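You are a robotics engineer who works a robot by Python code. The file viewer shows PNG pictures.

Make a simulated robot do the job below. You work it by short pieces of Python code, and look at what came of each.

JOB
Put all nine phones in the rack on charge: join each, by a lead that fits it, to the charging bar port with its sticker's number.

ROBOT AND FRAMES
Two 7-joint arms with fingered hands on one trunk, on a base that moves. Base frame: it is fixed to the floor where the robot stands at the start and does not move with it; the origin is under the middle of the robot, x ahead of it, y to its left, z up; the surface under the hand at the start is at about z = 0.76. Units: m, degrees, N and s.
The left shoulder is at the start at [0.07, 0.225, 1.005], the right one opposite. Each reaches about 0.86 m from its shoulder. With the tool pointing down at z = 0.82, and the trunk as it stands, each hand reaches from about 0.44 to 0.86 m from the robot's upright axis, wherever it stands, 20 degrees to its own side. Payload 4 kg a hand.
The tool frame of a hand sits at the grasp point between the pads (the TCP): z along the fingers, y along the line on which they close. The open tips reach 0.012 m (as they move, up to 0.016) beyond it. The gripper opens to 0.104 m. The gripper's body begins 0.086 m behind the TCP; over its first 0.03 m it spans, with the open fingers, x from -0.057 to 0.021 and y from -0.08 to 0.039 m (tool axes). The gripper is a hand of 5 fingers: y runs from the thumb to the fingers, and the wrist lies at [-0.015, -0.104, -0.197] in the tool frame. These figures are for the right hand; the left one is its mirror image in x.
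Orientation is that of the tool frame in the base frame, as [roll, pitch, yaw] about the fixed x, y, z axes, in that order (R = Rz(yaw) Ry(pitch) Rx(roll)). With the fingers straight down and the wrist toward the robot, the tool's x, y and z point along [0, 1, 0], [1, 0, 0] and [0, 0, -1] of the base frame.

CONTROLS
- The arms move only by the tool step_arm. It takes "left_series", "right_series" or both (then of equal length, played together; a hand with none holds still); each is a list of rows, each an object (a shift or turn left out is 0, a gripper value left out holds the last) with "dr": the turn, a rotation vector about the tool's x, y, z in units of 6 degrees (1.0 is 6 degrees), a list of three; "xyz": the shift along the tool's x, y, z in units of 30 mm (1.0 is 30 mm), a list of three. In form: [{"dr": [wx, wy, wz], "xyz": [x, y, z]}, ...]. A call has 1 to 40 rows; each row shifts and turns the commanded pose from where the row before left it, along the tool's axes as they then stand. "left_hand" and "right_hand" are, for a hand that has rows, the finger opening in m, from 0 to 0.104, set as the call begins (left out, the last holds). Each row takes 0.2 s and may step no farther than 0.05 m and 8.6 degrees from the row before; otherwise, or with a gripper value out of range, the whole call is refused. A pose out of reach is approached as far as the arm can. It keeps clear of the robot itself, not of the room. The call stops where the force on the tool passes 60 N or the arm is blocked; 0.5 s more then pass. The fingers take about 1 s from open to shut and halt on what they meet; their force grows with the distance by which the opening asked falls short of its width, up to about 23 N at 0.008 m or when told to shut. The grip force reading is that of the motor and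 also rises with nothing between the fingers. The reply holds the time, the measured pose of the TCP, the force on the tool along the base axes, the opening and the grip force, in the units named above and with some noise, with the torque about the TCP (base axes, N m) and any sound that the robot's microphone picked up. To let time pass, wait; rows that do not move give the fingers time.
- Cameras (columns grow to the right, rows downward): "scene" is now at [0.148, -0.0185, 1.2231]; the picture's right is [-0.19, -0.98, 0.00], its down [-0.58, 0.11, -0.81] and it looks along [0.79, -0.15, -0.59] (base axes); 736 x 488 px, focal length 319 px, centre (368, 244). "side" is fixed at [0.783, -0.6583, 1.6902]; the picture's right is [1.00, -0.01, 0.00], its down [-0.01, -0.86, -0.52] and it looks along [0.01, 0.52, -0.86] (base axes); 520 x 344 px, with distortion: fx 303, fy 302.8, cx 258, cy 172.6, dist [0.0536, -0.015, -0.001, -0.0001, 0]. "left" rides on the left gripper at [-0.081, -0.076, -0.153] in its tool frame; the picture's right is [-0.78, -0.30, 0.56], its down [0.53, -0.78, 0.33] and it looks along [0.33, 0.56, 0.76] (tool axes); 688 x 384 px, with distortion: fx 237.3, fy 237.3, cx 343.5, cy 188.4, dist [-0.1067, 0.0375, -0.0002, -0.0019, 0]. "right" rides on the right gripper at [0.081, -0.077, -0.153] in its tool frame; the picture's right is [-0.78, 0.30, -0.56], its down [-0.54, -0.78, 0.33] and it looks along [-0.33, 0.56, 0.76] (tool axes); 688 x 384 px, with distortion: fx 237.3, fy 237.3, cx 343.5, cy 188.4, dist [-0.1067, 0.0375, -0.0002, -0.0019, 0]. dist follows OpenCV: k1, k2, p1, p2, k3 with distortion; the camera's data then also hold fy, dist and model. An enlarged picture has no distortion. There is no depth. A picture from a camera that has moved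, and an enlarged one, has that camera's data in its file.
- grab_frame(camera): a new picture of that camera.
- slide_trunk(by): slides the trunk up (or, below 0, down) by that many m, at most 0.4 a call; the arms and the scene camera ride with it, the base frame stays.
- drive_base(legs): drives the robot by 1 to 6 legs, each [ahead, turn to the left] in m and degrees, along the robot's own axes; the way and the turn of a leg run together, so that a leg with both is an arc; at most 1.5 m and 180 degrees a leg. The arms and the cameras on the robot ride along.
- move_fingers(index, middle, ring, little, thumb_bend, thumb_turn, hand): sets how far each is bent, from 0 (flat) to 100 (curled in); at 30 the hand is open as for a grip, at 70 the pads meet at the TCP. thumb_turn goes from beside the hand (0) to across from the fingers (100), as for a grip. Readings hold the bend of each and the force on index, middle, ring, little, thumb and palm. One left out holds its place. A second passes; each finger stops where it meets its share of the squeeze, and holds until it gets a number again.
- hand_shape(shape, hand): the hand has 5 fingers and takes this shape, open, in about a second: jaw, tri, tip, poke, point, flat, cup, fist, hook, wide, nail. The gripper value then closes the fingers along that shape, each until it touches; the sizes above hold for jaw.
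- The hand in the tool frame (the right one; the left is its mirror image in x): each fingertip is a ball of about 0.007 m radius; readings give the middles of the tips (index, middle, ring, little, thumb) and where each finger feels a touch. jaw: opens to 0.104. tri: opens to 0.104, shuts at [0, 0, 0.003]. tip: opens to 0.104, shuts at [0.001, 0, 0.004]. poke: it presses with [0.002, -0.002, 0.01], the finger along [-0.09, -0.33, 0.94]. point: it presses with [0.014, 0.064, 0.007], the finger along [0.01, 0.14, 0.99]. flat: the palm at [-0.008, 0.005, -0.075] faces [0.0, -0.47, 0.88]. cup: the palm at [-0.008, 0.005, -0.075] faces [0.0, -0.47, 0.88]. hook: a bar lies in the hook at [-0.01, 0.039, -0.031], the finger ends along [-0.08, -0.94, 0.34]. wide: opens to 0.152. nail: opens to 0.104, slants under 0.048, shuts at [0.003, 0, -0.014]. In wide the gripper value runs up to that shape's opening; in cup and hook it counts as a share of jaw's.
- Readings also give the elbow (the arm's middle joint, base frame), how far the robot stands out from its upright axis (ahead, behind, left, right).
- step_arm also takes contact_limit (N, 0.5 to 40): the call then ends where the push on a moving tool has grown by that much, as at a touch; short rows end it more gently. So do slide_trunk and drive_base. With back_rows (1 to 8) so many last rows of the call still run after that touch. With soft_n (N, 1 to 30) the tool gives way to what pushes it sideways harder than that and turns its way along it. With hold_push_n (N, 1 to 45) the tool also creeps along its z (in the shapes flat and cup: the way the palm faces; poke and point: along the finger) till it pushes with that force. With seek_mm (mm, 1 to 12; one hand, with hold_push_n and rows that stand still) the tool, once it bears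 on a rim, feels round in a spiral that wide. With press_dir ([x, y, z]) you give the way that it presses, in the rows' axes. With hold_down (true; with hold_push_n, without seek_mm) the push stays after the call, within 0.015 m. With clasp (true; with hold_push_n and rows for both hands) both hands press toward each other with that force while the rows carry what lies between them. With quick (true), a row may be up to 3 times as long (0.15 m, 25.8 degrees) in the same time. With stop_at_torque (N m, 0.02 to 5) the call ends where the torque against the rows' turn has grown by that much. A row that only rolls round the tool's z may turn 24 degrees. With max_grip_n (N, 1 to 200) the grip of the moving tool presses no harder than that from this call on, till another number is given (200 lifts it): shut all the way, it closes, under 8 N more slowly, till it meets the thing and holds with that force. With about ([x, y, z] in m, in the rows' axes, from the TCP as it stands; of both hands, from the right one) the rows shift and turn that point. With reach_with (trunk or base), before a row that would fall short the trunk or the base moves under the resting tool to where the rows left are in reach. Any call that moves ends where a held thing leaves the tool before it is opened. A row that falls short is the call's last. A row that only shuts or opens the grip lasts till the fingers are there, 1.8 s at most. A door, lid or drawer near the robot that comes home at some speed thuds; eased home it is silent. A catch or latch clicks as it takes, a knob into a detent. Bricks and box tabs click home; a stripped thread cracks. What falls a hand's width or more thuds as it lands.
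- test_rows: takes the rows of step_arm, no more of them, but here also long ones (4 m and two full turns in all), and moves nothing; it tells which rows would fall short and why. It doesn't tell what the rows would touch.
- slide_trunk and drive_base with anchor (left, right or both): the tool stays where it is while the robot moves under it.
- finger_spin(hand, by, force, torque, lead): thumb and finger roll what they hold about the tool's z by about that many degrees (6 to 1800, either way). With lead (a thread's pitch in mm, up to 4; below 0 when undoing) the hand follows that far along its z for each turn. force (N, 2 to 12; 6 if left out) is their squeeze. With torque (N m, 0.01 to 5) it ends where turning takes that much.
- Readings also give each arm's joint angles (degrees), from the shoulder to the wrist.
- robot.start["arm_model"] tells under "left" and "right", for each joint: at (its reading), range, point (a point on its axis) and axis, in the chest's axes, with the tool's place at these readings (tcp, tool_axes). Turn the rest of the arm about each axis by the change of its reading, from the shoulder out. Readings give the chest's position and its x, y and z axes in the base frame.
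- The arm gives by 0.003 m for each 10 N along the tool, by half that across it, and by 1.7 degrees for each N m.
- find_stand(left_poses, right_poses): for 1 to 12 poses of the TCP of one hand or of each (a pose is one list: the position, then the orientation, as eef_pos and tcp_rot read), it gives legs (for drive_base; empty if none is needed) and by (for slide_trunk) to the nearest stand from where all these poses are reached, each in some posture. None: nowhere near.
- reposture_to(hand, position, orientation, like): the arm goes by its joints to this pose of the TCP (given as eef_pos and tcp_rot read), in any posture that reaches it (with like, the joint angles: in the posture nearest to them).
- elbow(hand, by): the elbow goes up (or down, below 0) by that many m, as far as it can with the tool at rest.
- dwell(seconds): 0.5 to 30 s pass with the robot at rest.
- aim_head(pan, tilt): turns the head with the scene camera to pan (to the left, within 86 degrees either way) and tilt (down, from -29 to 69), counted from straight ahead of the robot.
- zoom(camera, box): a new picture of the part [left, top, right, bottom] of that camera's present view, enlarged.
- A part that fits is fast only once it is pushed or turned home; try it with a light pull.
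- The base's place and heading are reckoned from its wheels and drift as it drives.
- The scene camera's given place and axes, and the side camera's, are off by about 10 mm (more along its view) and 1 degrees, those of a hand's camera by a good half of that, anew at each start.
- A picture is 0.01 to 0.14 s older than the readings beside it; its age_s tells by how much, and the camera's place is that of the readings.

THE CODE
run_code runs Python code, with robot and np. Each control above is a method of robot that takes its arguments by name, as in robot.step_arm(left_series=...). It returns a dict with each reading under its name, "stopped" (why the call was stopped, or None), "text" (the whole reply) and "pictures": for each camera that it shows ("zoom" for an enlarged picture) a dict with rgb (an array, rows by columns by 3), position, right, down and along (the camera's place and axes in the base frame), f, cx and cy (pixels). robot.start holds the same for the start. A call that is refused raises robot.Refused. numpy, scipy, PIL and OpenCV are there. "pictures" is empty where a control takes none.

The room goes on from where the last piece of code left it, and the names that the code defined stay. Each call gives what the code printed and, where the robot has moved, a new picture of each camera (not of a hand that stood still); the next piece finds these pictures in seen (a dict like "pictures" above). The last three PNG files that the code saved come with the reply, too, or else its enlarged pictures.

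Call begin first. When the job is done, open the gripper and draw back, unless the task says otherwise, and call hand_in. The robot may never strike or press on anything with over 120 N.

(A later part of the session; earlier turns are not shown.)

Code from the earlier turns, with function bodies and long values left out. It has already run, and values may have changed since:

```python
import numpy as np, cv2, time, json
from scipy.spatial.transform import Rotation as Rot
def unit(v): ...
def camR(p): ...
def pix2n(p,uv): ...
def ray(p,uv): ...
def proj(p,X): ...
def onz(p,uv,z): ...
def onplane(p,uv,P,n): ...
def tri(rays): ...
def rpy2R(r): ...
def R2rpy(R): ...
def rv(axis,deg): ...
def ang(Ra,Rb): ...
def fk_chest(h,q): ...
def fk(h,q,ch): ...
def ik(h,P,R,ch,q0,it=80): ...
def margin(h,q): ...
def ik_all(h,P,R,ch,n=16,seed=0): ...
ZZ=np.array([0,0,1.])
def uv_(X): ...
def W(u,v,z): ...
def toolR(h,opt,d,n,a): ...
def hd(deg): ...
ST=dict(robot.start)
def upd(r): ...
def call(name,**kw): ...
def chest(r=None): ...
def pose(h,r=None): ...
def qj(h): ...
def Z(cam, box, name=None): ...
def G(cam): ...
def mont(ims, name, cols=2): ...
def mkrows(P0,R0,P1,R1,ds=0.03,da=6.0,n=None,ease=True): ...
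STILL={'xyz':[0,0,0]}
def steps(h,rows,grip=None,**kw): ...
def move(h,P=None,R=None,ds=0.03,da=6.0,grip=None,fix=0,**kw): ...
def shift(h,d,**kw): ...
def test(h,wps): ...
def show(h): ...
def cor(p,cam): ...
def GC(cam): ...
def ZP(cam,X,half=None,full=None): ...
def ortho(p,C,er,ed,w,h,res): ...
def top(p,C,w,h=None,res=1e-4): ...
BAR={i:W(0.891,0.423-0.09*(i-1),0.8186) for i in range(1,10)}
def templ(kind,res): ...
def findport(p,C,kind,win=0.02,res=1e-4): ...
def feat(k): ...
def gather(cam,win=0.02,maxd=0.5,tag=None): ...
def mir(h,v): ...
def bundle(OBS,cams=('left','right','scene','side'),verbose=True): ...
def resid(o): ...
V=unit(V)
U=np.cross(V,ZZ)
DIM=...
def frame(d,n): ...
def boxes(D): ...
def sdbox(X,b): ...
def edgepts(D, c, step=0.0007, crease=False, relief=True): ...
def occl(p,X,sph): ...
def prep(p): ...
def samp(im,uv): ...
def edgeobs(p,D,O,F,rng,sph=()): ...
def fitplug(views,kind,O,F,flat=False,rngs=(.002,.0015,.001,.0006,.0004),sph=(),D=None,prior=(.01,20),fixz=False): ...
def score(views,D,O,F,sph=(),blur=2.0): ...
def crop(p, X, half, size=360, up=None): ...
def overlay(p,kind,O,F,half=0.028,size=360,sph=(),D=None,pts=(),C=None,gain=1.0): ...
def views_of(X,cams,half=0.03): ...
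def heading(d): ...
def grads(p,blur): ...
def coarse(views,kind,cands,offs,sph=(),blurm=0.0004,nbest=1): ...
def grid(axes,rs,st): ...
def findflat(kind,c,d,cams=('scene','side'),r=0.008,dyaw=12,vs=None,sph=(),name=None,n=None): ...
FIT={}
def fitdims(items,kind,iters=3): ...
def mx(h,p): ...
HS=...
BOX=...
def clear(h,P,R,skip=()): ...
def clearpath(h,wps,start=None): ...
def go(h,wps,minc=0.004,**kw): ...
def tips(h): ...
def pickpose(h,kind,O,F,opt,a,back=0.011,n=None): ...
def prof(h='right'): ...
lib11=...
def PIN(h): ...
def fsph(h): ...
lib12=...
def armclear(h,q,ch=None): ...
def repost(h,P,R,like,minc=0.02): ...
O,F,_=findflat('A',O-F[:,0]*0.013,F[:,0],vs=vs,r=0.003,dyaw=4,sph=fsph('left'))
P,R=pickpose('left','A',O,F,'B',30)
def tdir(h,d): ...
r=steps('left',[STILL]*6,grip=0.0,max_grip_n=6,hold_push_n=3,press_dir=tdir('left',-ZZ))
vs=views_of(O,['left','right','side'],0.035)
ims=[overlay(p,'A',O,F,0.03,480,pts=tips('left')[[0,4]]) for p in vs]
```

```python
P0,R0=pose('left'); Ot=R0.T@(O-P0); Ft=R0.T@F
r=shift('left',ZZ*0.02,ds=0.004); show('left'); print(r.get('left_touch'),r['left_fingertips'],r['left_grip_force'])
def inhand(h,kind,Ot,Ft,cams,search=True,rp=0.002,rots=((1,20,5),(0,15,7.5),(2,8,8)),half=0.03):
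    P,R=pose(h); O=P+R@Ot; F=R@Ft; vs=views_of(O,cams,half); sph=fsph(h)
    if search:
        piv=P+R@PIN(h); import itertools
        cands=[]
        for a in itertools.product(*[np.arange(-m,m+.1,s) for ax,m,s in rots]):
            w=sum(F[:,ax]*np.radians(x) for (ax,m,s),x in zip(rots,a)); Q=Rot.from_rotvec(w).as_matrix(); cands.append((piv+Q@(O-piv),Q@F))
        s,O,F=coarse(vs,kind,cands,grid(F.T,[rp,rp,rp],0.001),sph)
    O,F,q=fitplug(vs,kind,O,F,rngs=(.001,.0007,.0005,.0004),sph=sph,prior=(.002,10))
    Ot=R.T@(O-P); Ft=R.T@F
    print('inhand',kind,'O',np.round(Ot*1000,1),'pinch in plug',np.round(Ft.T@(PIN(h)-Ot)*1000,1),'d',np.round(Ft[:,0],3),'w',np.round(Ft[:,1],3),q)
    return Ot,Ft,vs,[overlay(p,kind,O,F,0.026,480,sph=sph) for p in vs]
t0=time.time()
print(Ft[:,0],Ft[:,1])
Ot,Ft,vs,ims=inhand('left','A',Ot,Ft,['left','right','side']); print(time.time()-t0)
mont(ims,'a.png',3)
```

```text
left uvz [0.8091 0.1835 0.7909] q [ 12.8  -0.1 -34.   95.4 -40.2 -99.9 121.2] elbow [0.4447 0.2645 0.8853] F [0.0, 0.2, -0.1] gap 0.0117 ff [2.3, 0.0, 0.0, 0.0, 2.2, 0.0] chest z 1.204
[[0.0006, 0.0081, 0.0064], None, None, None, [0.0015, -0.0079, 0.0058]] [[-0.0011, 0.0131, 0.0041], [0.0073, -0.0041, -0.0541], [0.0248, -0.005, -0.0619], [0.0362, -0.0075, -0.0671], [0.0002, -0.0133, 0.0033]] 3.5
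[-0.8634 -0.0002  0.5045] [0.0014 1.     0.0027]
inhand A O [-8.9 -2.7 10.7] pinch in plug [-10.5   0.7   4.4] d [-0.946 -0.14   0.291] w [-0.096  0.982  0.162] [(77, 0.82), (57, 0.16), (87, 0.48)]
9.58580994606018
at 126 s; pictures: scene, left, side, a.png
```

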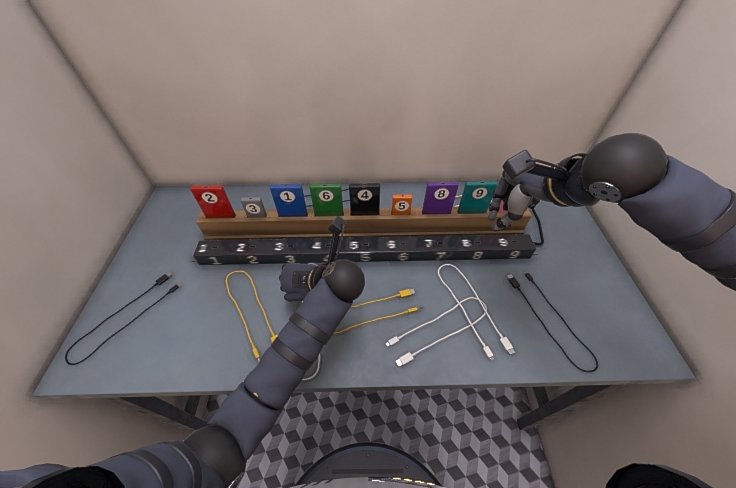

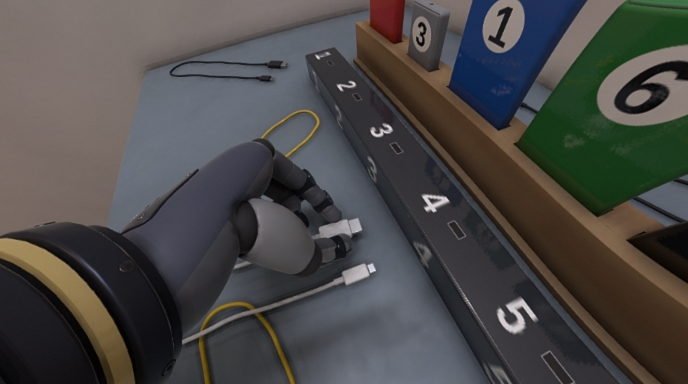

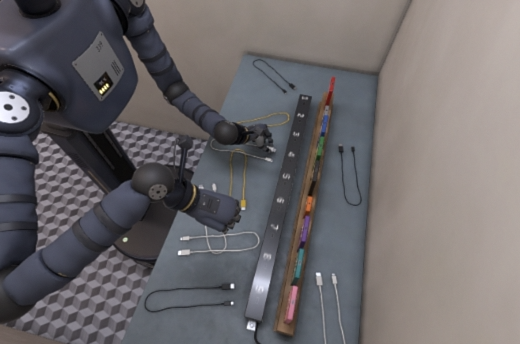

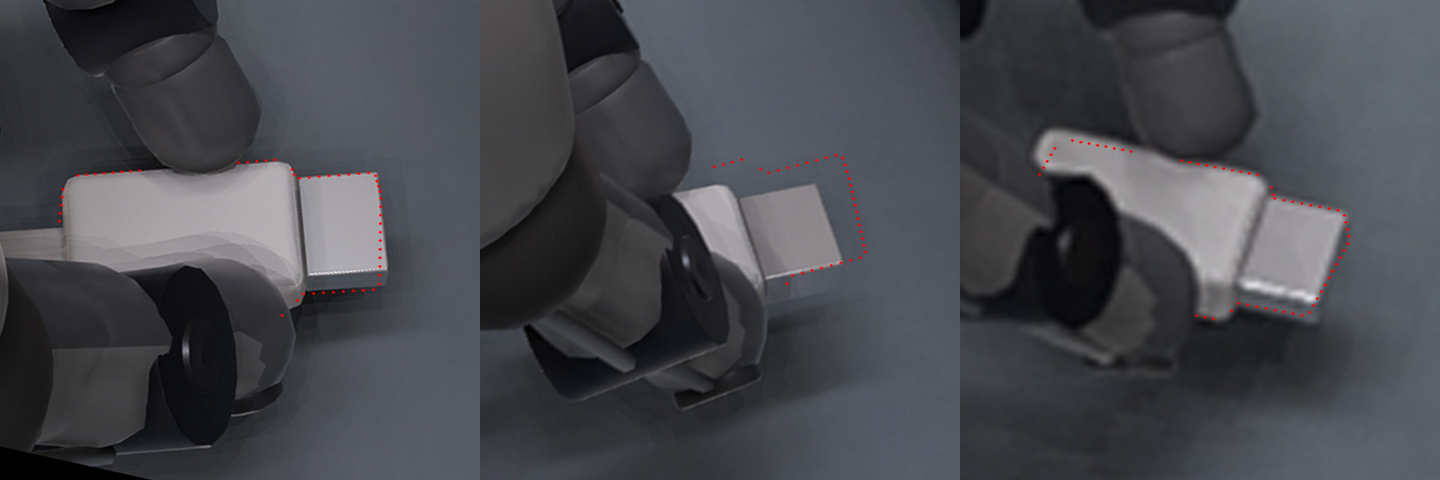

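```python
r=shift('left',-ZZ*0.014,ds=0.004)
def gs(h):
    t=ST.get(h+'_touch'); f=ST[h+'_fingertips']; print('gap',ST[h+'_finger_gap'],'motor',ST[h+'_grip_force'],'ff',ST[h+'_finger forces'][0],ST[h+'_finger forces'][4],'tips',f[0],f[4],'touch',t,'F',ST[h+'_ft_force'],'z',ST[h+'_eef_pos'][2])
for g in [10,16,200]:
    r=steps('left',[STILL]*5,grip=0.0,max_grip_n=g); gs('left')
print(r['text'][-600:])
Ot,Ft,vs,ims=inhand('left','A',Ot,Ft,['left','side'])
mont(ims,'a.png',3)
```

```text
gap 0.0102 motor 4.5 ff 2.2 2.3 tips [-0.0002, 0.008, 0.0023] [-0.001, -0.01, 0.0021] touch [[0.0001, 0.0038, 0.0056], None, None, None, [0.0032, -0.0099, 0.0097]] F [-0.5, -0.3, 0.2] z 0.7766
gap 0.006 motor 6.7 ff 4.6 4.9 tips [-0.0006, 0.0063, 0.0029] [-0.0013, -0.0092, 0.0017] touch [[0.0017, 0.0058, 0.0075], None, None, None, [0.0037, -0.0103, 0.0109]] F [0.5, 0.6, 1.8] z 0.7772
gap 0.0047 motor 10.5 ff 6.4 6.2 tips [-0.0016, 0.0056, 0.0033] [-0.0001, -0.0068, 0.0025] touch [[0.0033, 0.0061, 0.0089], None, None, None, [0.0042, -0.0068, 0.0087]] F [0.1, -0.1, 0.0] z 0.7767
ps: [[0.0009, 0.0119, 0.004], [-0.0094, -0.0031, -0.0468], [-0.0247, -0.0071, -0.0561], [-0.0362, -0.0082, -0.0618], [-0.0004, -0.0128, 0.0032]]
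right_joint angles: [49.2, 61.1, -44.4, 124.7, 54.7, -77.3, 56.0]
right_elbow: [0.3558, -0.5614, 1.1039]
left joints allow a turn about the tool's z of: [200.0, -20.0]
trunk travel left (down, up): [-0.7, 0.24]
robot x, y, heading: [0.2847, -0.0183, -15.3]
stands out: [0.546, 0.27, 0.308, 0.586]
chest position: [0.2837, -0.0155, 1.204]
chest axes: [[0.966, -0.2584, -0.0001], [0.2584, 0.966, 0.0001], [0.0001, -0.0002, 1.0]]
head pan, tilt: [-0.1, 50.1]
inhand A O [-7.7 -1.8 14.7] pinch in plug [-10.8  -1.8   7.8] d [-0.937 -0.085  0.338] w [0.039 0.939 0.343] [(68, 0.66), (68, 0.84)]
at 131 s; pictures: scene, left, side, a.png
```

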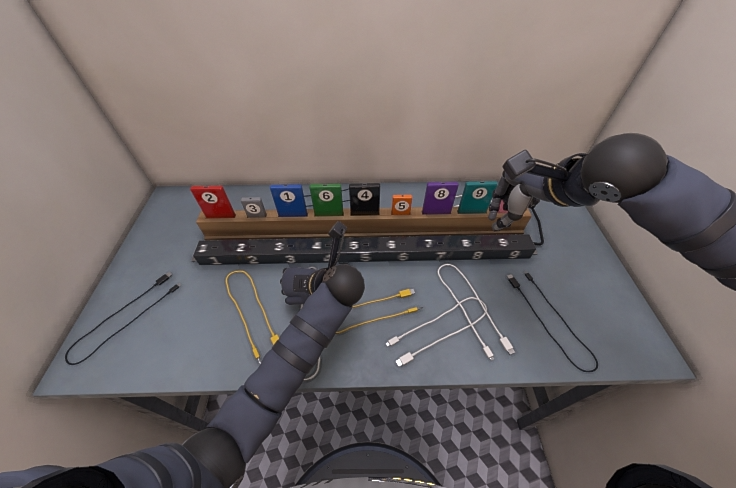

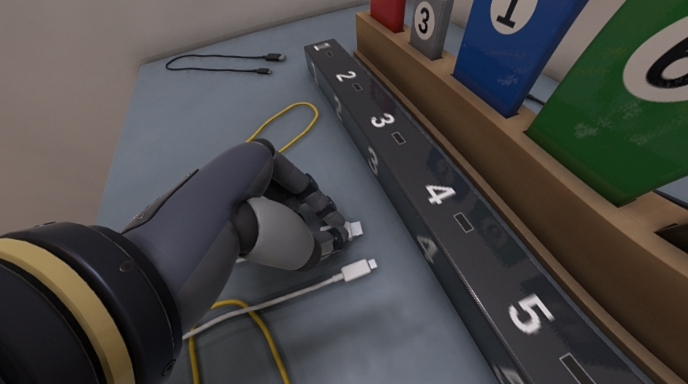

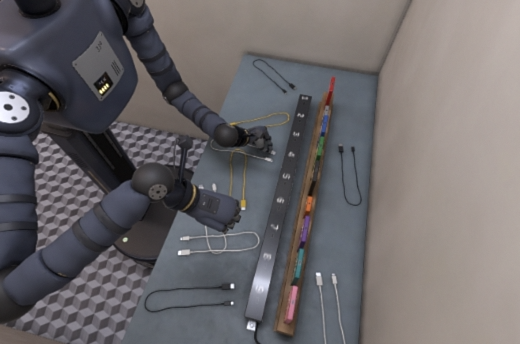

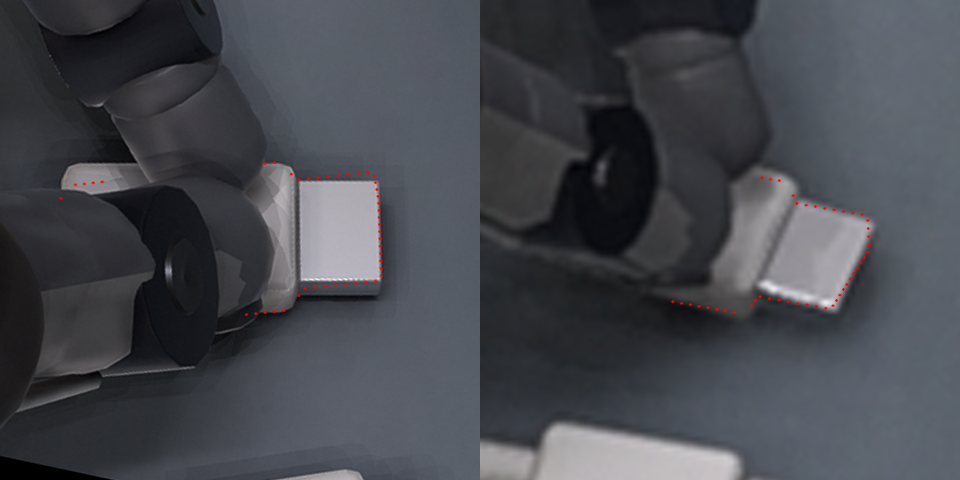

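```python
r=steps('left',[STILL]*4,grip=0.022); gs('left')
P,R=pose('left')
r=shift('left',-ZZ*(P[2]-0.7735),ds=0.002,contact_limit=2); gs('left')
for g in [0.03,0.04,0.05,0.06,0.07]:
    r=steps('left',[STILL]*2,grip=g); 
gs('left')
r=shift('left',ZZ*0.05)
call('hand_shape',shape='nail',hand='left'); r=steps('left',[STILL]*4,grip=0.026)
exec(lib11.replace("def PIN(h): return mx(h,(0.0004,0,0.0036))","def PIN(h): return mx(h,(0.0025,0,-0.0145) if ST[h+'_shape']=='nail' else (0.0004,0,0.0036))"))
lib13=r'''
def PIN(h): return mx(h,(0.0025,0,-0.0145) if ST[h+'_shape']=='nail' else (0.0004,0,0.0036))
def fsph(h):
    P,R=pose(h); t=np.array(ST[h+'_fingertips']); s=[]; nail=ST[h+'_shape']=='nail'
    for i,sg in((0,1),(4,-1)):
        dv=unit([0,sg*0.97,-0.26] if nail else [0,sg*0.5,-0.87])
        for k,r in((0,.0085),(.008,.009),(.016,.0095),(.023,.0115)): s.append((P+R@(t[i]+k*dv),r))
        dv2=unit(([0,0.55,-0.83] if i==0 else [0,-0.1,-1]) if nail else [0,sg*0.3,-1])
        for k in (.012,.024): s.append((P+R@(t[i]+.021*dv+k*dv2),.011))
    for k in('hand1','hand2','thenar','kn_i','pip_m','pip_r','pip_l','dip_l','dip_m','dip_r','kn_l'): s.append((P+R@mx(h,HS[k][0]),HS[k][1]))
    return s
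def tdir(h,d): return [float(x) for x in pose(h)[1].T@unit(d)]
def gs(h):
    t=ST.get(h+'_touch'); f=ST[h+'_fingertips']; print('gap',ST[h+'_finger_gap'],'motor',ST[h+'_grip_force'],'ff',ST[h+'_finger forces'][:5],'tips',f[0],f[4],'touch',t and (t[0],t[4]),'F',ST[h+'_ft_force'],'z',ST[h+'_eef_pos'][2])
def upd(r):
    if 'time_s' in r:
        for h in('left','right'):
            ST.pop(h+'_touch',None); ST.pop(h+'_mean force',None)
    for k,v in r.items():
        if k!='pictures': ST[k]=v
    return r
HS.pop('th_ip',None)
'''
open('lib13.py','w').write(lib13); exec(lib13)
TZ=0.7595
vs=views_of(O,['left'],0.05)
O,F,_=findflat('A',O-F[:,0]*0.013,F[:,0],vs=vs,r=0.005,dyaw=12,sph=fsph('left'))
mont([overlay(vs[0],'A',O,F,0.06,480,pts=tips('left')[[0,4]])],'a.png')
```

```text
gap 0.0228 motor 0.2 ff 0.0 0.0 tips [0.0001, 0.018, 0.0042] [0.0002, -0.0194, 0.0033] touch [[0.0033, 0.0061, 0.0089], None, None, None, [0.0042, -0.0068, 0.0087]] F [0.3, -0.4, 0.9] z 0.7765
gap 0.0228 motor 0.2 ff 0.0 0.0 tips [0.0001, 0.018, 0.0042] [0.0002, -0.0194, 0.0033] touch [[0.0033, 0.0061, 0.0089], None, None, None, [0.0042, -0.0068, 0.0087]] F [-0.5, -0.6, -0.3] z 0.7742
gap 0.0708 motor 0.1 ff 0.0 0.1 tips [0.0, 0.0407, 0.0037] [0.0001, -0.0433, 0.003] touch [[0.0033, 0.0061, 0.0089], None, None, None, [0.0042, -0.0068, 0.0087]] F [-0.7, 0.0, -0.4] z 0.7741
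A score 0.65 mid [0.8095 0.1892 0.7567] hd -7.6 [(95, 0.88)]
at 142 s; pictures: scene, left, side, a.png
```

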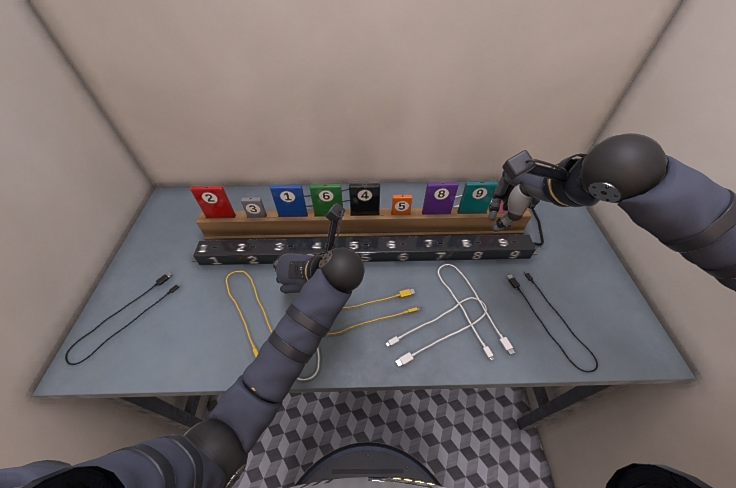

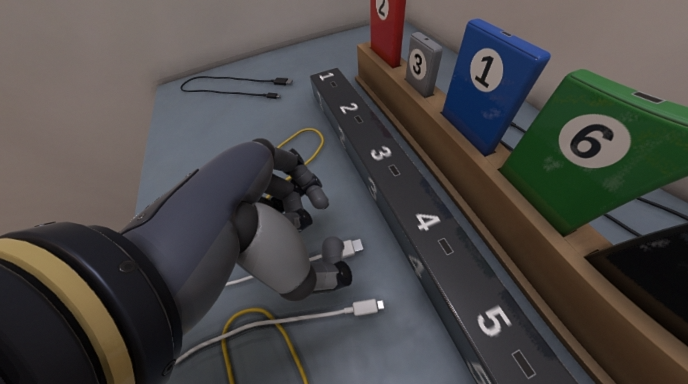

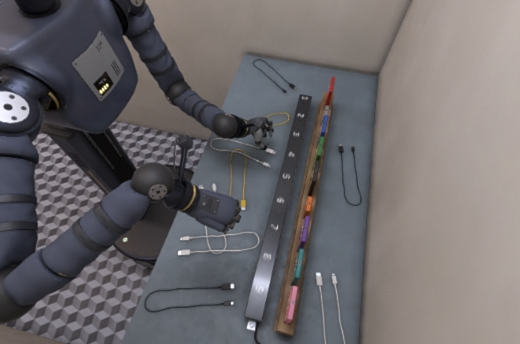

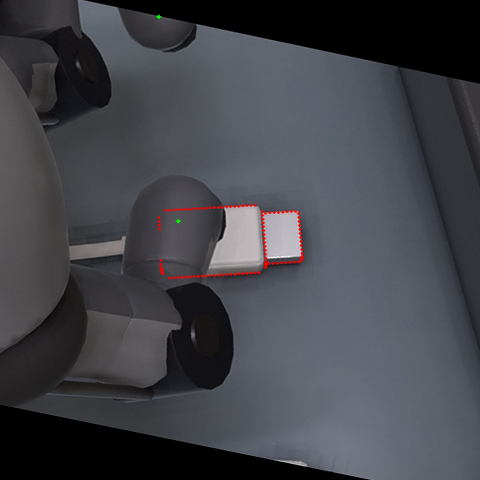

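```python
lib14=r'''
TZ=0.7595
def findflat(kind,c,d,cams=('scene','side'),r=0.008,dyaw=12,vs=None,sph=(),n=None,zc=None,pr=True):
    D=DIM[kind]; c=np.array([c[0],c[1],TZ+D['T']/2 if zc is None else zc]); vs=vs or views_of(c,cams,0.025+r)
    cands=[]
    for y in np.arange(-dyaw,dyaw+.1,4):
        F=frame(rv(ZZ,y)@d,ZZ if n is None else rv(ZZ,y)@n); cands.append((c+F[:,0]*D['L']/2,F))
    s,O,F=coarse(vs,kind,cands,grid([U,V],[r,r],0.0007),sph)
    O,F,q=fitplug(vs,kind,O,F,flat=True,rngs=(.0012,.0008,.0005),sph=sph,prior=(.002,20),fixz=len(vs)<2)
    if pr: print(kind,'score',round(s,2),'mid',uv_(O-F[:,0]*D['L']/2),'hd',round(heading(F[:,0]),1),q)
    return O,F,vs
def mid(kind,O,F): return O-F[:,0]*DIM[kind]['L']/2
def settle(h,P,R,n=2,tol=0.0005):
    for i in range(n):
        P0,R0=pose(h)
        if np.linalg.norm(P-P0)<tol and ang(R0,R)<0.5: break
        steps(h,mkrows(P0,R0,P,R)+[STILL])
'''
open('lib14.py','w').write(lib14); exec(lib14)
O,F,_=findflat('A',mid('A',O,F),F[:,0],vs=vs,r=0.006,dyaw=8,sph=fsph('left'))
P,R=pickpose('left','A',O,F,'B',0); print(clear('left',P,R))
go('left',[(P+ZZ*0.05,R),(P+ZZ*0.014,R)]); show('left')
O,F,vs=findflat('A',mid('A',O,F),F[:,0],cams=['left'],r=0.003,dyaw=4,sph=fsph('left'))
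P,R=pickpose('left','A',O,F,'B',0); settle('left',P+ZZ*0.008,R)
r=shift('left',-ZZ*0.014,ds=0.002,contact_limit=2); gs('left'); print([uv_(t) for t in tips('left')[[0,4]]])
r=steps('left',[STILL]*6,grip=0.0,max_grip_n=5,hold_push_n=3); gs('left')
P0,R0=pose('left'); Ot=R0.T@(O-P0); Ft=R0.T@F
r=shift('left',ZZ*0.008,ds=0.004); gs('left')
vs=views_of(O,['left','side','right'],0.035)
mont([overlay(p,'A',O+ZZ*0.007,F,0.03,480,pts=tips('left')[[0,4]]) for p in vs],'a.png',3)
```

```text
A score 0.61 mid [0.8086 0.1871 0.7635] hd -8.6 [(93, 0.83)]
(0.015, 'pip_m', 'table')
left uvz [0.8077 0.1871 0.7675] q [  25.    -5.3  -27.9   78.1  -30.6 -112.4   99.9] elbow [0.508  0.2354 0.914 ] F [-0.7, -0.4, -0.4] gap 0.0264 ff [0.0, 0.1, 0.0, 0.0, 0.0, 0.1] chest z 1.2042
A score 0.76 mid [0.8098 0.1851 0.7635] hd -7.2 [(113, 0.94)]
STOPPED: stopped in row 7 (left hand): the force on the tool changed by as much as was asked; the commanded pose now lies on the row's line, as far along as the tool got
gap 0.0266 motor 0.2 ff [0.7, 0.1, 0.0, 0.1, 0.0] tips [-0.0025, 0.0195, -0.0141] [-0.0021, -0.0209, -0.0148] touch ([-0.0066, 0.016, -0.0067], None) F [0.1, 0.4, 0.3] z 0.7532
[array([0.8162, 0.2047, 0.7673]), array([0.8107, 0.1646, 0.768 ])]
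gap 0.0117 motor 4.9 ff [6.8, 0.0, 0.0, 0.0, 4.7] tips [-0.0036, 0.0121, -0.0135] [-0.0037, -0.0152, -0.0146] touch ([-0.0037, 0.0096, -0.0101], [-0.0029, -0.0092, -0.0139]) F [-0.6, 0.4, 3.0] z 0.7532
gap 0.0109 motor 5.0 ff [4.4, 0.1, 0.0, 0.1, 4.4] tips [-0.0043, 0.0125, -0.0129] [-0.0037, -0.0152, -0.0146] touch ([-0.0024, 0.006, -0.0138], [-0.0021, -0.0089, -0.0142]) F [0.6, 0.5, -0.5] z 0.7608
at 151 s; pictures: scene, left, side, a.png
```

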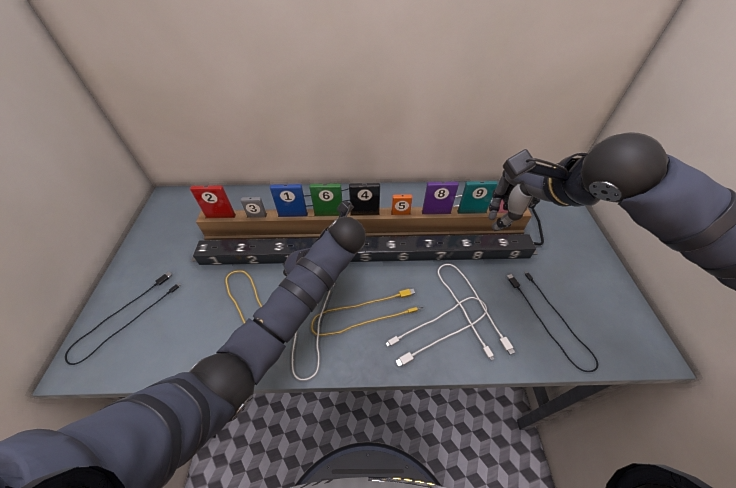

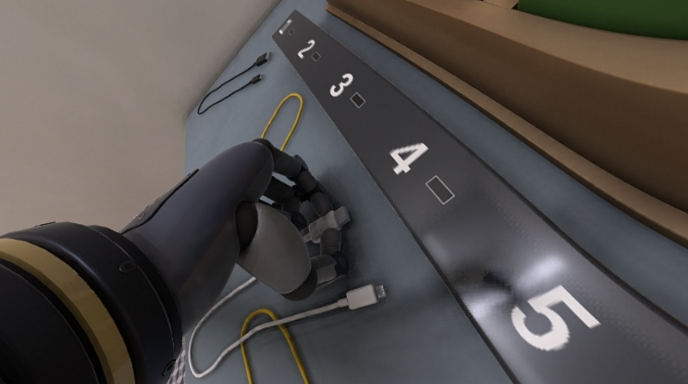

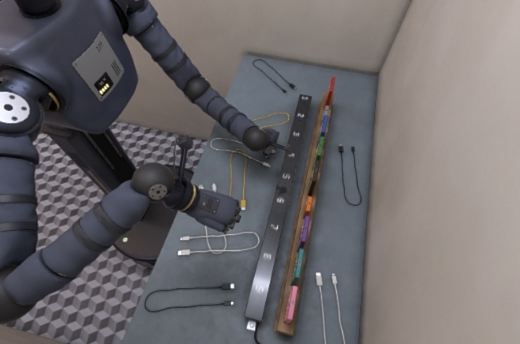

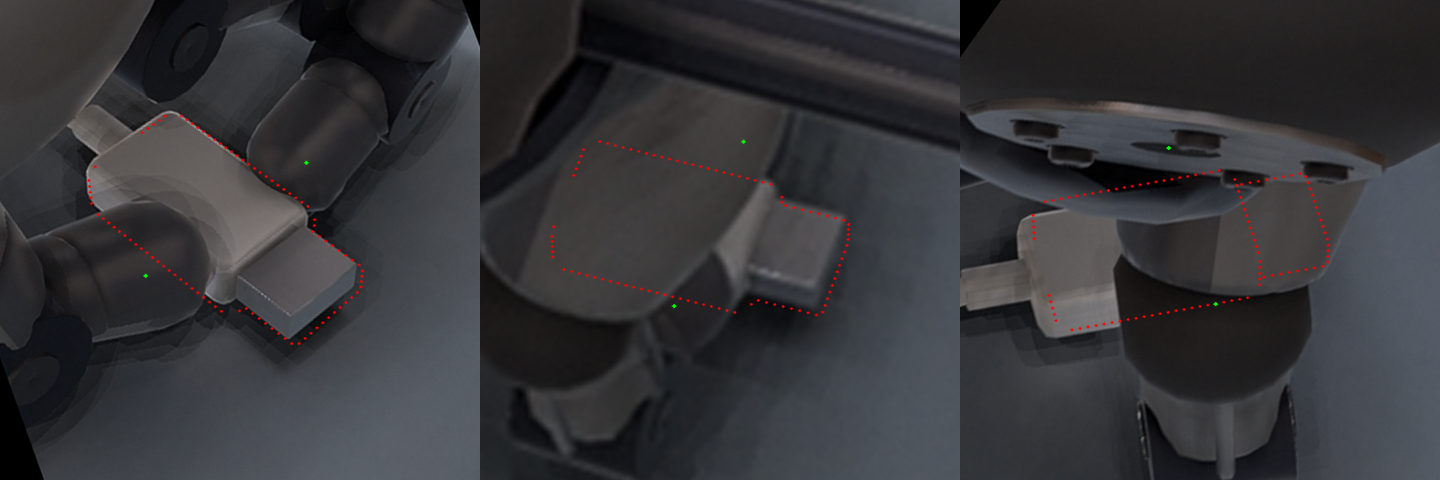

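```python
ims=[]
for g in [8,12,16,23]:
    r=steps('left',[STILL]*6,grip=0.0,max_grip_n=g); gs('left')
    p=ZP('left',O+ZZ*0.007,0.03); ims.append(overlay(p,'A',O+ZZ*0.007,F,0.026,360,pts=tips('left')[[0,4]],gain=1.5))
    if r['left_finger_gap']<0.0075: break
mont(ims,'a.png',4)
```

```text
gap 0.011 motor 8.2 ff [7.7, 0.0, 0.0, 0.1, 7.7] tips [-0.0034, 0.012, -0.013] [-0.0037, -0.0152, -0.0146] touch ([-0.0015, 0.0072, -0.0105], [-0.0011, -0.0088, -0.0125]) F [-0.6, 0.0, -0.7] z 0.7607
gap 0.0105 motor 12.3 ff [11.3, 0.0, 0.1, 0.1, 11.5] tips [-0.0034, 0.012, -0.013] [-0.0037, -0.0152, -0.0146] touch ([0.0006, 0.0076, -0.0099], [-0.0004, -0.0093, -0.0115]) F [0.0, -0.9, -0.4] z 0.7606
gap 0.0093 motor 16.0 ff [14.5, 0.0, 0.1, 0.0, 14.4] tips [-0.0086, 0.0107, -0.0126] [-0.0024, -0.0136, -0.015] touch ([-0.0079, 0.0055, -0.0103], [-0.0062, -0.0094, -0.0104]) F [0.0, 0.1, -0.4] z 0.7607
gap 0.009 motor 22.9 ff [21.1, 0.0, 0.0, 0.1, 21.0] tips [-0.0047, 0.0109, -0.0139] [-0.0055, -0.015, -0.0145] touch ([-0.0041, 0.0059, -0.0085], [-0.0018, -0.0102, -0.0098]) F [0.3, 0.6, -1.2] z 0.7606
at 156 s; pictures: scene, side, a.png
```

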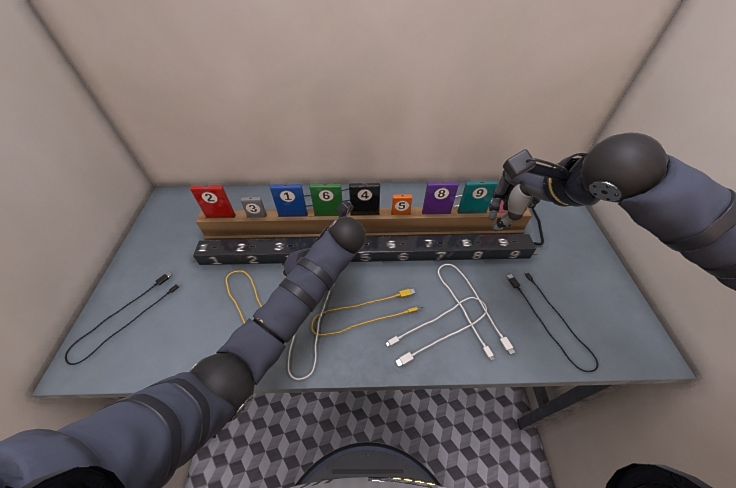

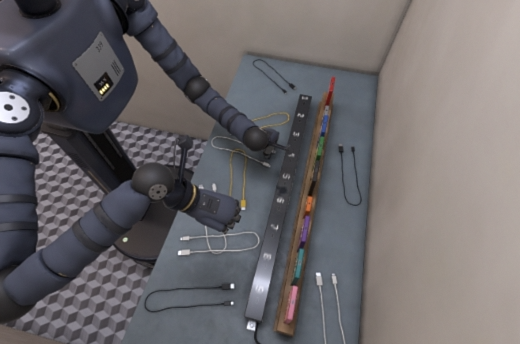

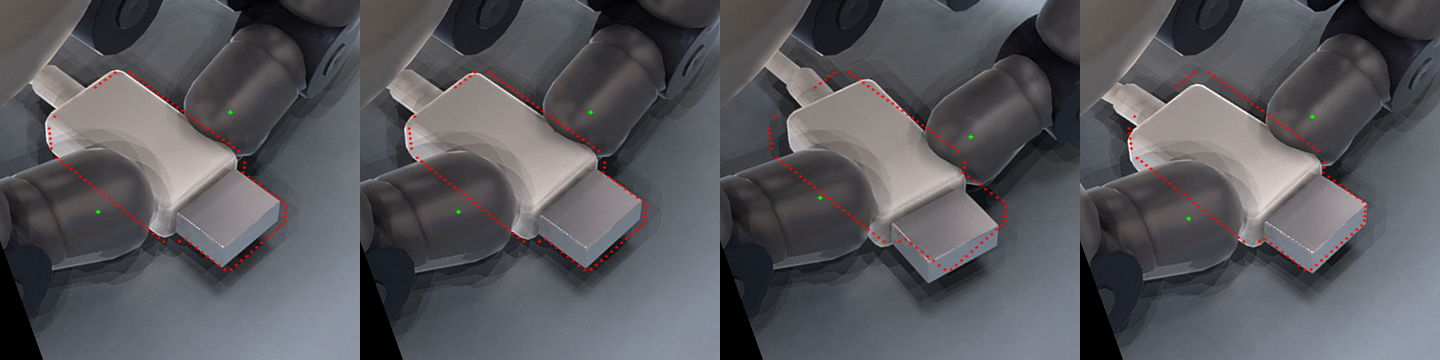

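```python
r=steps('left',[STILL]*3,grip=0.0,max_grip_n=6)
r=shift('left',-ZZ*0.008,ds=0.002,contact_limit=2)
r=steps('left',[STILL]*4,grip=0.026); gs('left')
r=shift('left',ZZ*0.016)
O,F,vs=findflat('A',mid('A',O,F),F[:,0],cams=['left'],r=0.006,dyaw=20,sph=fsph('left'))
P,R=pickpose('left','A',O,F,'B',25,back=0.014); print(clear('left',P,R))
go('left',[(P+ZZ*0.016,R)]); show('left')
O,F,vs=findflat('A',mid('A',O,F),F[:,0],cams=['left'],r=0.003,dyaw=4,sph=fsph('left'))
P,R=pickpose('left','A',O,F,'B',25,back=0.014); settle('left',P+ZZ*0.009,R)
r=shift('left',-ZZ*0.014,ds=0.002,contact_limit=2); gs('left'); print([uv_(t) for t in tips('left')[[0,4]]])
r=steps('left',[STILL]*6,grip=0.0,max_grip_n=5,hold_push_n=3,press_dir=tdir('left',-ZZ)); gs('left')
P0,R0=pose('left'); Ot=R0.T@(O-P0); Ft=R0.T@F
r=shift('left',ZZ*0.008,ds=0.004); gs('left')
ims=[]
for g in [5,8,11]:
    r=steps('left',[STILL]*6,grip=0.0,max_grip_n=g); gs('left')
    P0,R0=pose('left')
    p=ZP('left',P0+R0@Ot,0.03); ims.append(overlay(p,'A',P0+R0@Ot,R0@Ft,0.026,360,pts=tips('left')[[0,4]],gain=1.5))
    if r['left_finger_gap']<0.007: break
mont(ims,'a.png',4)
```

```text
STOPPED: stopped in row 6 (left hand): the force on the tool changed by as much as was asked; the commanded pose now lies on the row's line, as far along as the tool got
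gap 0.0275 motor 0.1 ff [0.0, 0.0, 0.1, 0.0, 0.0] tips [-0.0025, 0.0195, -0.0139] [-0.0021, -0.0206, -0.0151] touch None F [-0.3, -0.5, 0.6] z 0.7538
A score 0.75 mid [0.8094 0.1853 0.7635] hd -3.8 [(100, 0.99)]
(0.0074, 'pip_r', 'table')
left uvz [0.8109 0.1869 0.7708] q [  18.2    3.6  -39.    90.4  -30.6 -104.2  124.9] elbow [0.4733 0.2859 0.8964] F [-0.6, -0.2, 0.5] gap 0.027 ff [0.0, 0.0, 0.0, 0.0, 0.1, 0.0] chest z 1.2049
A score 0.74 mid [0.8114 0.1843 0.7635] hd -3.6 [(101, 0.98)]
STOPPED: stopped in row 7 (left hand): the force on the tool changed by as much as was asked; the commanded pose now lies on the row's line, as far along as the tool got
gap 0.0271 motor 0.1 ff [0.0, 0.1, 0.1, 0.1, 1.4] tips [-0.0022, 0.0208, -0.0146] [-0.0021, -0.0206, -0.0151] touch (None, [0.0029, -0.0235, -0.0067]) F [0.7, 0.4, 1.4] z 0.754
[array([0.8114, 0.2058, 0.768 ]), array([0.8084, 0.1646, 0.7687])]
gap 0.0117 motor 5.0 ff [7.6, 0.0, 0.1, 0.0, 5.5] tips [-0.0032, 0.0119, -0.0134] [-0.0025, -0.0154, -0.0147] touch ([0.0002, 0.009, -0.0095], [-0.0017, -0.0087, -0.0144]) F [0.7, -0.8, 3.0] z 0.7535
gap 0.0112 motor 2.9 ff [3.1, 0.0, 0.0, 0.0, 3.1] tips [-0.0035, 0.0125, -0.0134] [-0.0025, -0.0154, -0.0147] touch ([-0.0033, 0.0071, -0.0119], [-0.0024, -0.0087, -0.0141]) F [-0.9, 0.0, -0.1] z 0.7606
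gap 0.0112 motor 3.3 ff [3.2, 0.1, 0.1, 0.0, 3.1] tips [-0.0035, 0.0125, -0.0134] [-0.0025, -0.0154, -0.0147] touch ([-0.0029, 0.0068, -0.0117], [-0.0034, -0.009, -0.0142]) F [-0.3, -0.6, -0.1] z 0.7606
gap 0.0112 motor 3.3 ff [3.1, 0.0, 0.0, 0.0, 3.1] tips [-0.0035, 0.0125, -0.0134] [-0.0025, -0.0154, -0.0147] touch ([-0.0035, 0.007, -0.0118], [-0.0027, -0.009, -0.0144]) F [-1.2, 1.3, -0.8] z 0.7606
gap 0.0108 motor 4.9 ff [4.6, 0.0, 0.0, 0.1, 4.6] tips [-0.0032, 0.0121, -0.0131] [-0.004, -0.0143, -0.0159] touch ([-0.0018, 0.0066, -0.0123], [-0.0033, -0.0087, -0.0143]) F [0.1, 0.9, -0.2] z 0.7606
at 174 s; pictures: scene, left, side, a.png
```

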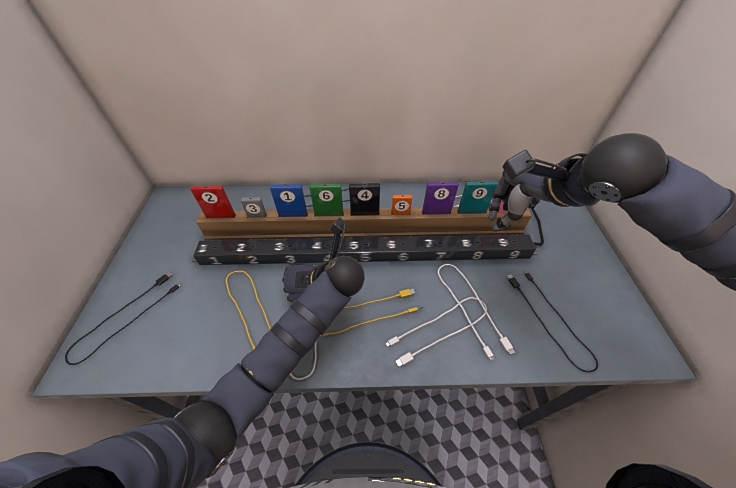

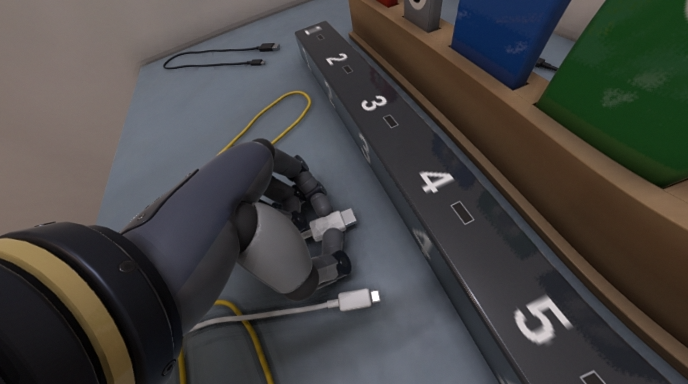

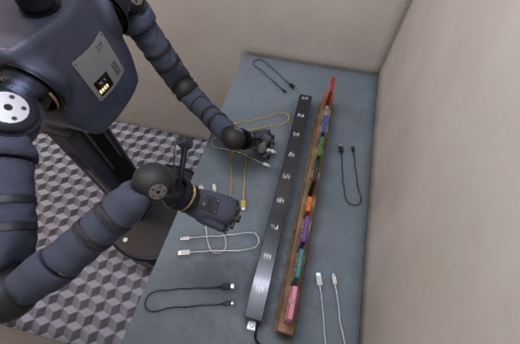

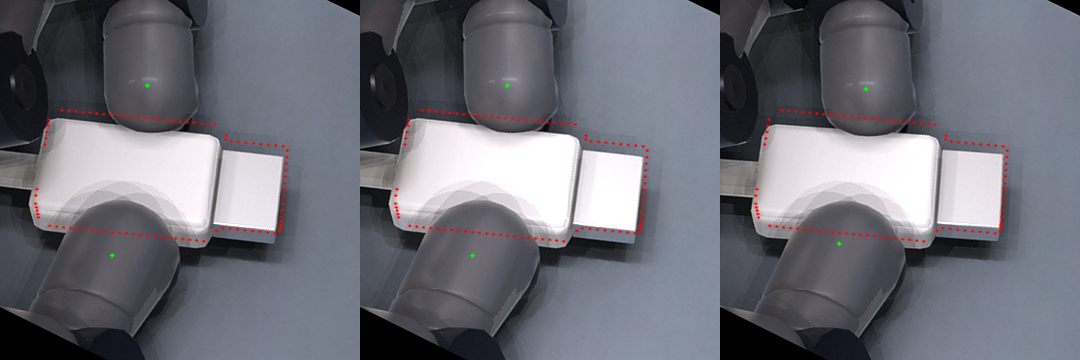

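```python
ims=[]
for g in [16,23,23]:
    r=steps('left',[STILL]*8,grip=0.0,max_grip_n=g); gs('left')
    P0,R0=pose('left')
    p=ZP('left',P0+R0@Ot,0.03); ims.append(overlay(p,'A',P0+R0@Ot,R0@Ft,0.026,360,pts=tips('left')[[0,4]],gain=1.2))
    if r['left_finger_gap']<0.007: break
call('dwell',seconds=5); gs('left')
p=ZP('left',P0+R0@Ot,0.03); ims.append(overlay(p,'A',P0+R0@Ot,R0@Ft,0.026,360,pts=tips('left')[[0,4]],gain=1.2))
mont(ims,'a.png',4)
```

```text
gap 0.0095 motor 7.4 ff [6.7, 0.0, 0.0, 0.1, 7.0] tips [-0.0033, 0.0104, -0.0126] [-0.004, -0.0148, -0.0147] touch ([-0.0014, 0.0057, -0.0114], [-0.0033, -0.0101, -0.012]) F [-0.9, -1.0, -0.3] z 0.7606
gap 0.0095 motor 10.1 ff [9.7, 0.1, 0.0, 0.0, 9.7] tips [-0.0046, 0.0115, -0.013] [-0.004, -0.0148, -0.0147] touch ([-0.0011, 0.0058, -0.0093], [-0.0021, -0.0103, -0.0121]) F [-0.2, -0.2, -0.3] z 0.7605
gap 0.0095 motor 10.3 ff [9.7, 0.0, 0.0, 0.0, 9.7] tips [-0.0046, 0.0115, -0.013] [-0.004, -0.0148, -0.0147] touch ([-0.0014, 0.0057, -0.0104], [-0.0022, -0.0101, -0.0124]) F [-0.2, -1.0, 0.0] z 0.7605
gap 0.0095 motor 10.4 ff [9.7, 0.0, 0.0, 0.1, 9.7] tips [-0.0046, 0.0115, -0.013] [-0.004, -0.0148, -0.0147] touch ([-0.0005, 0.006, -0.0101], [-0.0029, -0.0101, -0.0124]) F [0.2, 1.3, -0.9] z 0.7605
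at 184 s; pictures: scene, side, a.png
```

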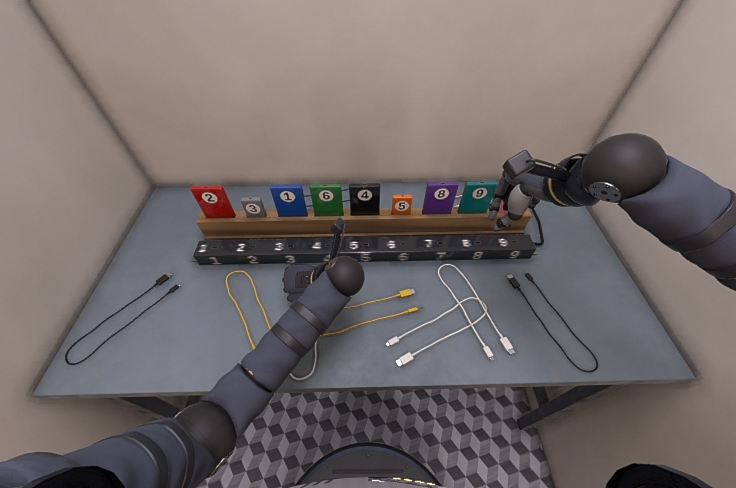

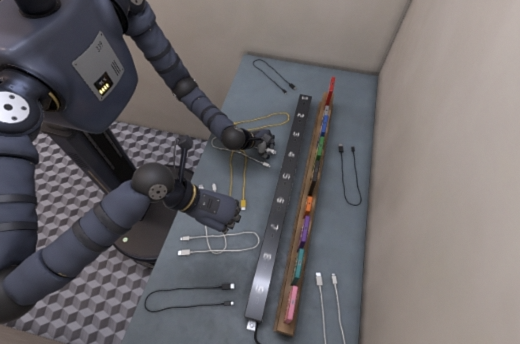

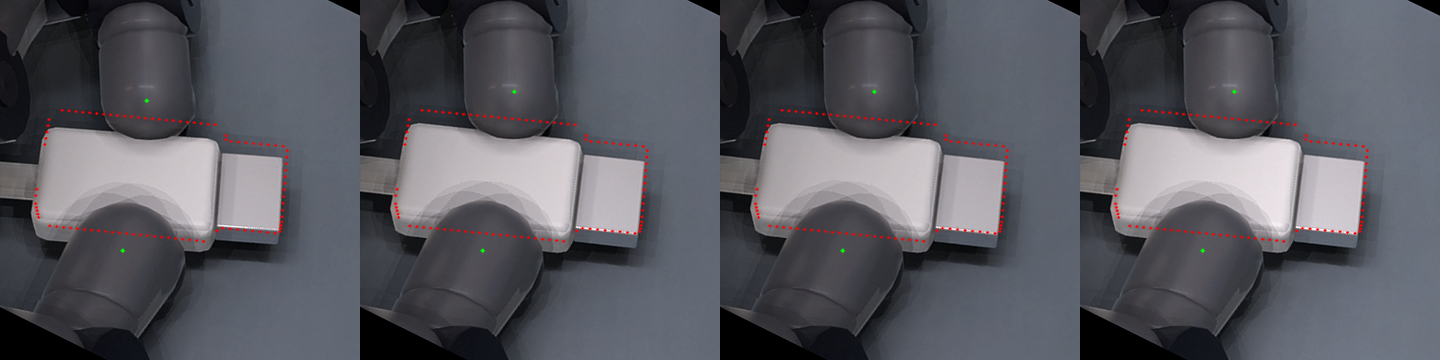

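```python
lib15=r'''
def pframe(psi,phi):
    c,s=np.cos(np.radians(phi)),np.sin(np.radians(phi)); return frame(c*hd(psi)-s*ZZ,s*hd(psi)+c*ZZ)
FINS=frame(-ZZ,-U)
def toolfor(O,F,Ot,Ft):
    R=F@Ft.T; return O-R@Ot,R
def helperpose(h,X,dist=0.30,du=-0.07,dz=0.11,yaw=35,a=30):
    s=1 if h=='right' else -1
    R=rv(ZZ,s*yaw)@toolR(h,'B',-ZZ,-U,a); C=X+U*du-V*s*dist+ZZ*dz
    return C-R@mx(h,(0.081,-0.077,-0.153)),R
'''
open('lib15.py','w').write(lib15); exec(lib15)
P0,R0=pose('left'); O=P0+R0@Ot; F=R0@Ft
p=ZP('left',O,0.03)
s,O1,F1=coarse([p],'A',[(O,F)],grid([F[:,0],F[:,1]],[.003,.003],.0004),fsph('left'))
O1,F1,q=fitplug([p],'A',O1,F1,sph=fsph('left'),prior=(.001,5),rngs=(.0008,.0005,.0004)); print(q)
Ot=R0.T@(O1-P0); Ft=R0.T@F1; print(Ot,Ft)
Ftn=toolR('left','B',U,ZZ,25).T@frame(U,ZZ)
wps=[toolfor(W(0.82,0.185,0.84),pframe(-4,0),Ot,Ftn),toolfor(W(0.82,0.18,0.87),pframe(-60,10),Ot,Ftn),toolfor(W(0.82,0.17,0.87),pframe(-120,40),Ot,Ftn),toolfor(W(0.83,0.15,0.86),pframe(-180,90),Ot,Ftn)]
go('left',wps,ds=0.02,da=5); show('left'); gs('left')
Ph,Rh=helperpose('right',BAR[4]); print(uv_(Ph))
go('right',[(Ph+ZZ*0.05-V*0.03,Rh),(Ph,Rh)]); show('right')
P0,R0=pose('left'); vs=views_of(P0+R0@Ot,['left','right','scene','side'],0.06)
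mont([overlay(p,'A',P0+R0@Ot,R0@Ft,0.06,400) for p in vs],'a.png',4)
```

```text
[(70, 0.99)]
[-0.0125 -0.0027 -0.0046] [[-0.9058  0.0097 -0.4236]
 [-0.0084  0.9991  0.0409]
 [ 0.4236  0.0406 -0.9049]]
left uvz [0.8404 0.1475 0.8705] q [ 37.2  48.5 -70.4 111.5  -7.  -23.3 -11.3] elbow [0.504  0.5123 1.0241] F [0.0, -0.1, -0.4] gap 0.0096 ff [9.7, 0.1, 0.1, 0.0, 9.9, 0.0] chest z 1.2045
gap 0.0096 motor 10.2 ff [9.7, 0.1, 0.1, 0.0, 9.9] tips [-0.0046, 0.0115, -0.013] [-0.0052, -0.0149, -0.0137] touch ([-0.0026, 0.0057, -0.0107], [-0.0032, -0.0101, -0.0111]) F [0.0, -0.1, -0.4] z 0.8705
[0.9186 0.0029 0.9028]
right uvz [0.918  0.0023 0.9023] q [  51.1   31.5  -58.2   74.7  114.5  -47.2 -138.5] elbow [ 0.5748 -0.334   1.0314] F [0.3, -0.4, 1.0] gap 0.0105 ff [0.1, 0.0, 0.0, 0.1, 0.1, 0.0] chest z 1.2044
at 201 s; pictures: scene, right, left, side, a.png
```

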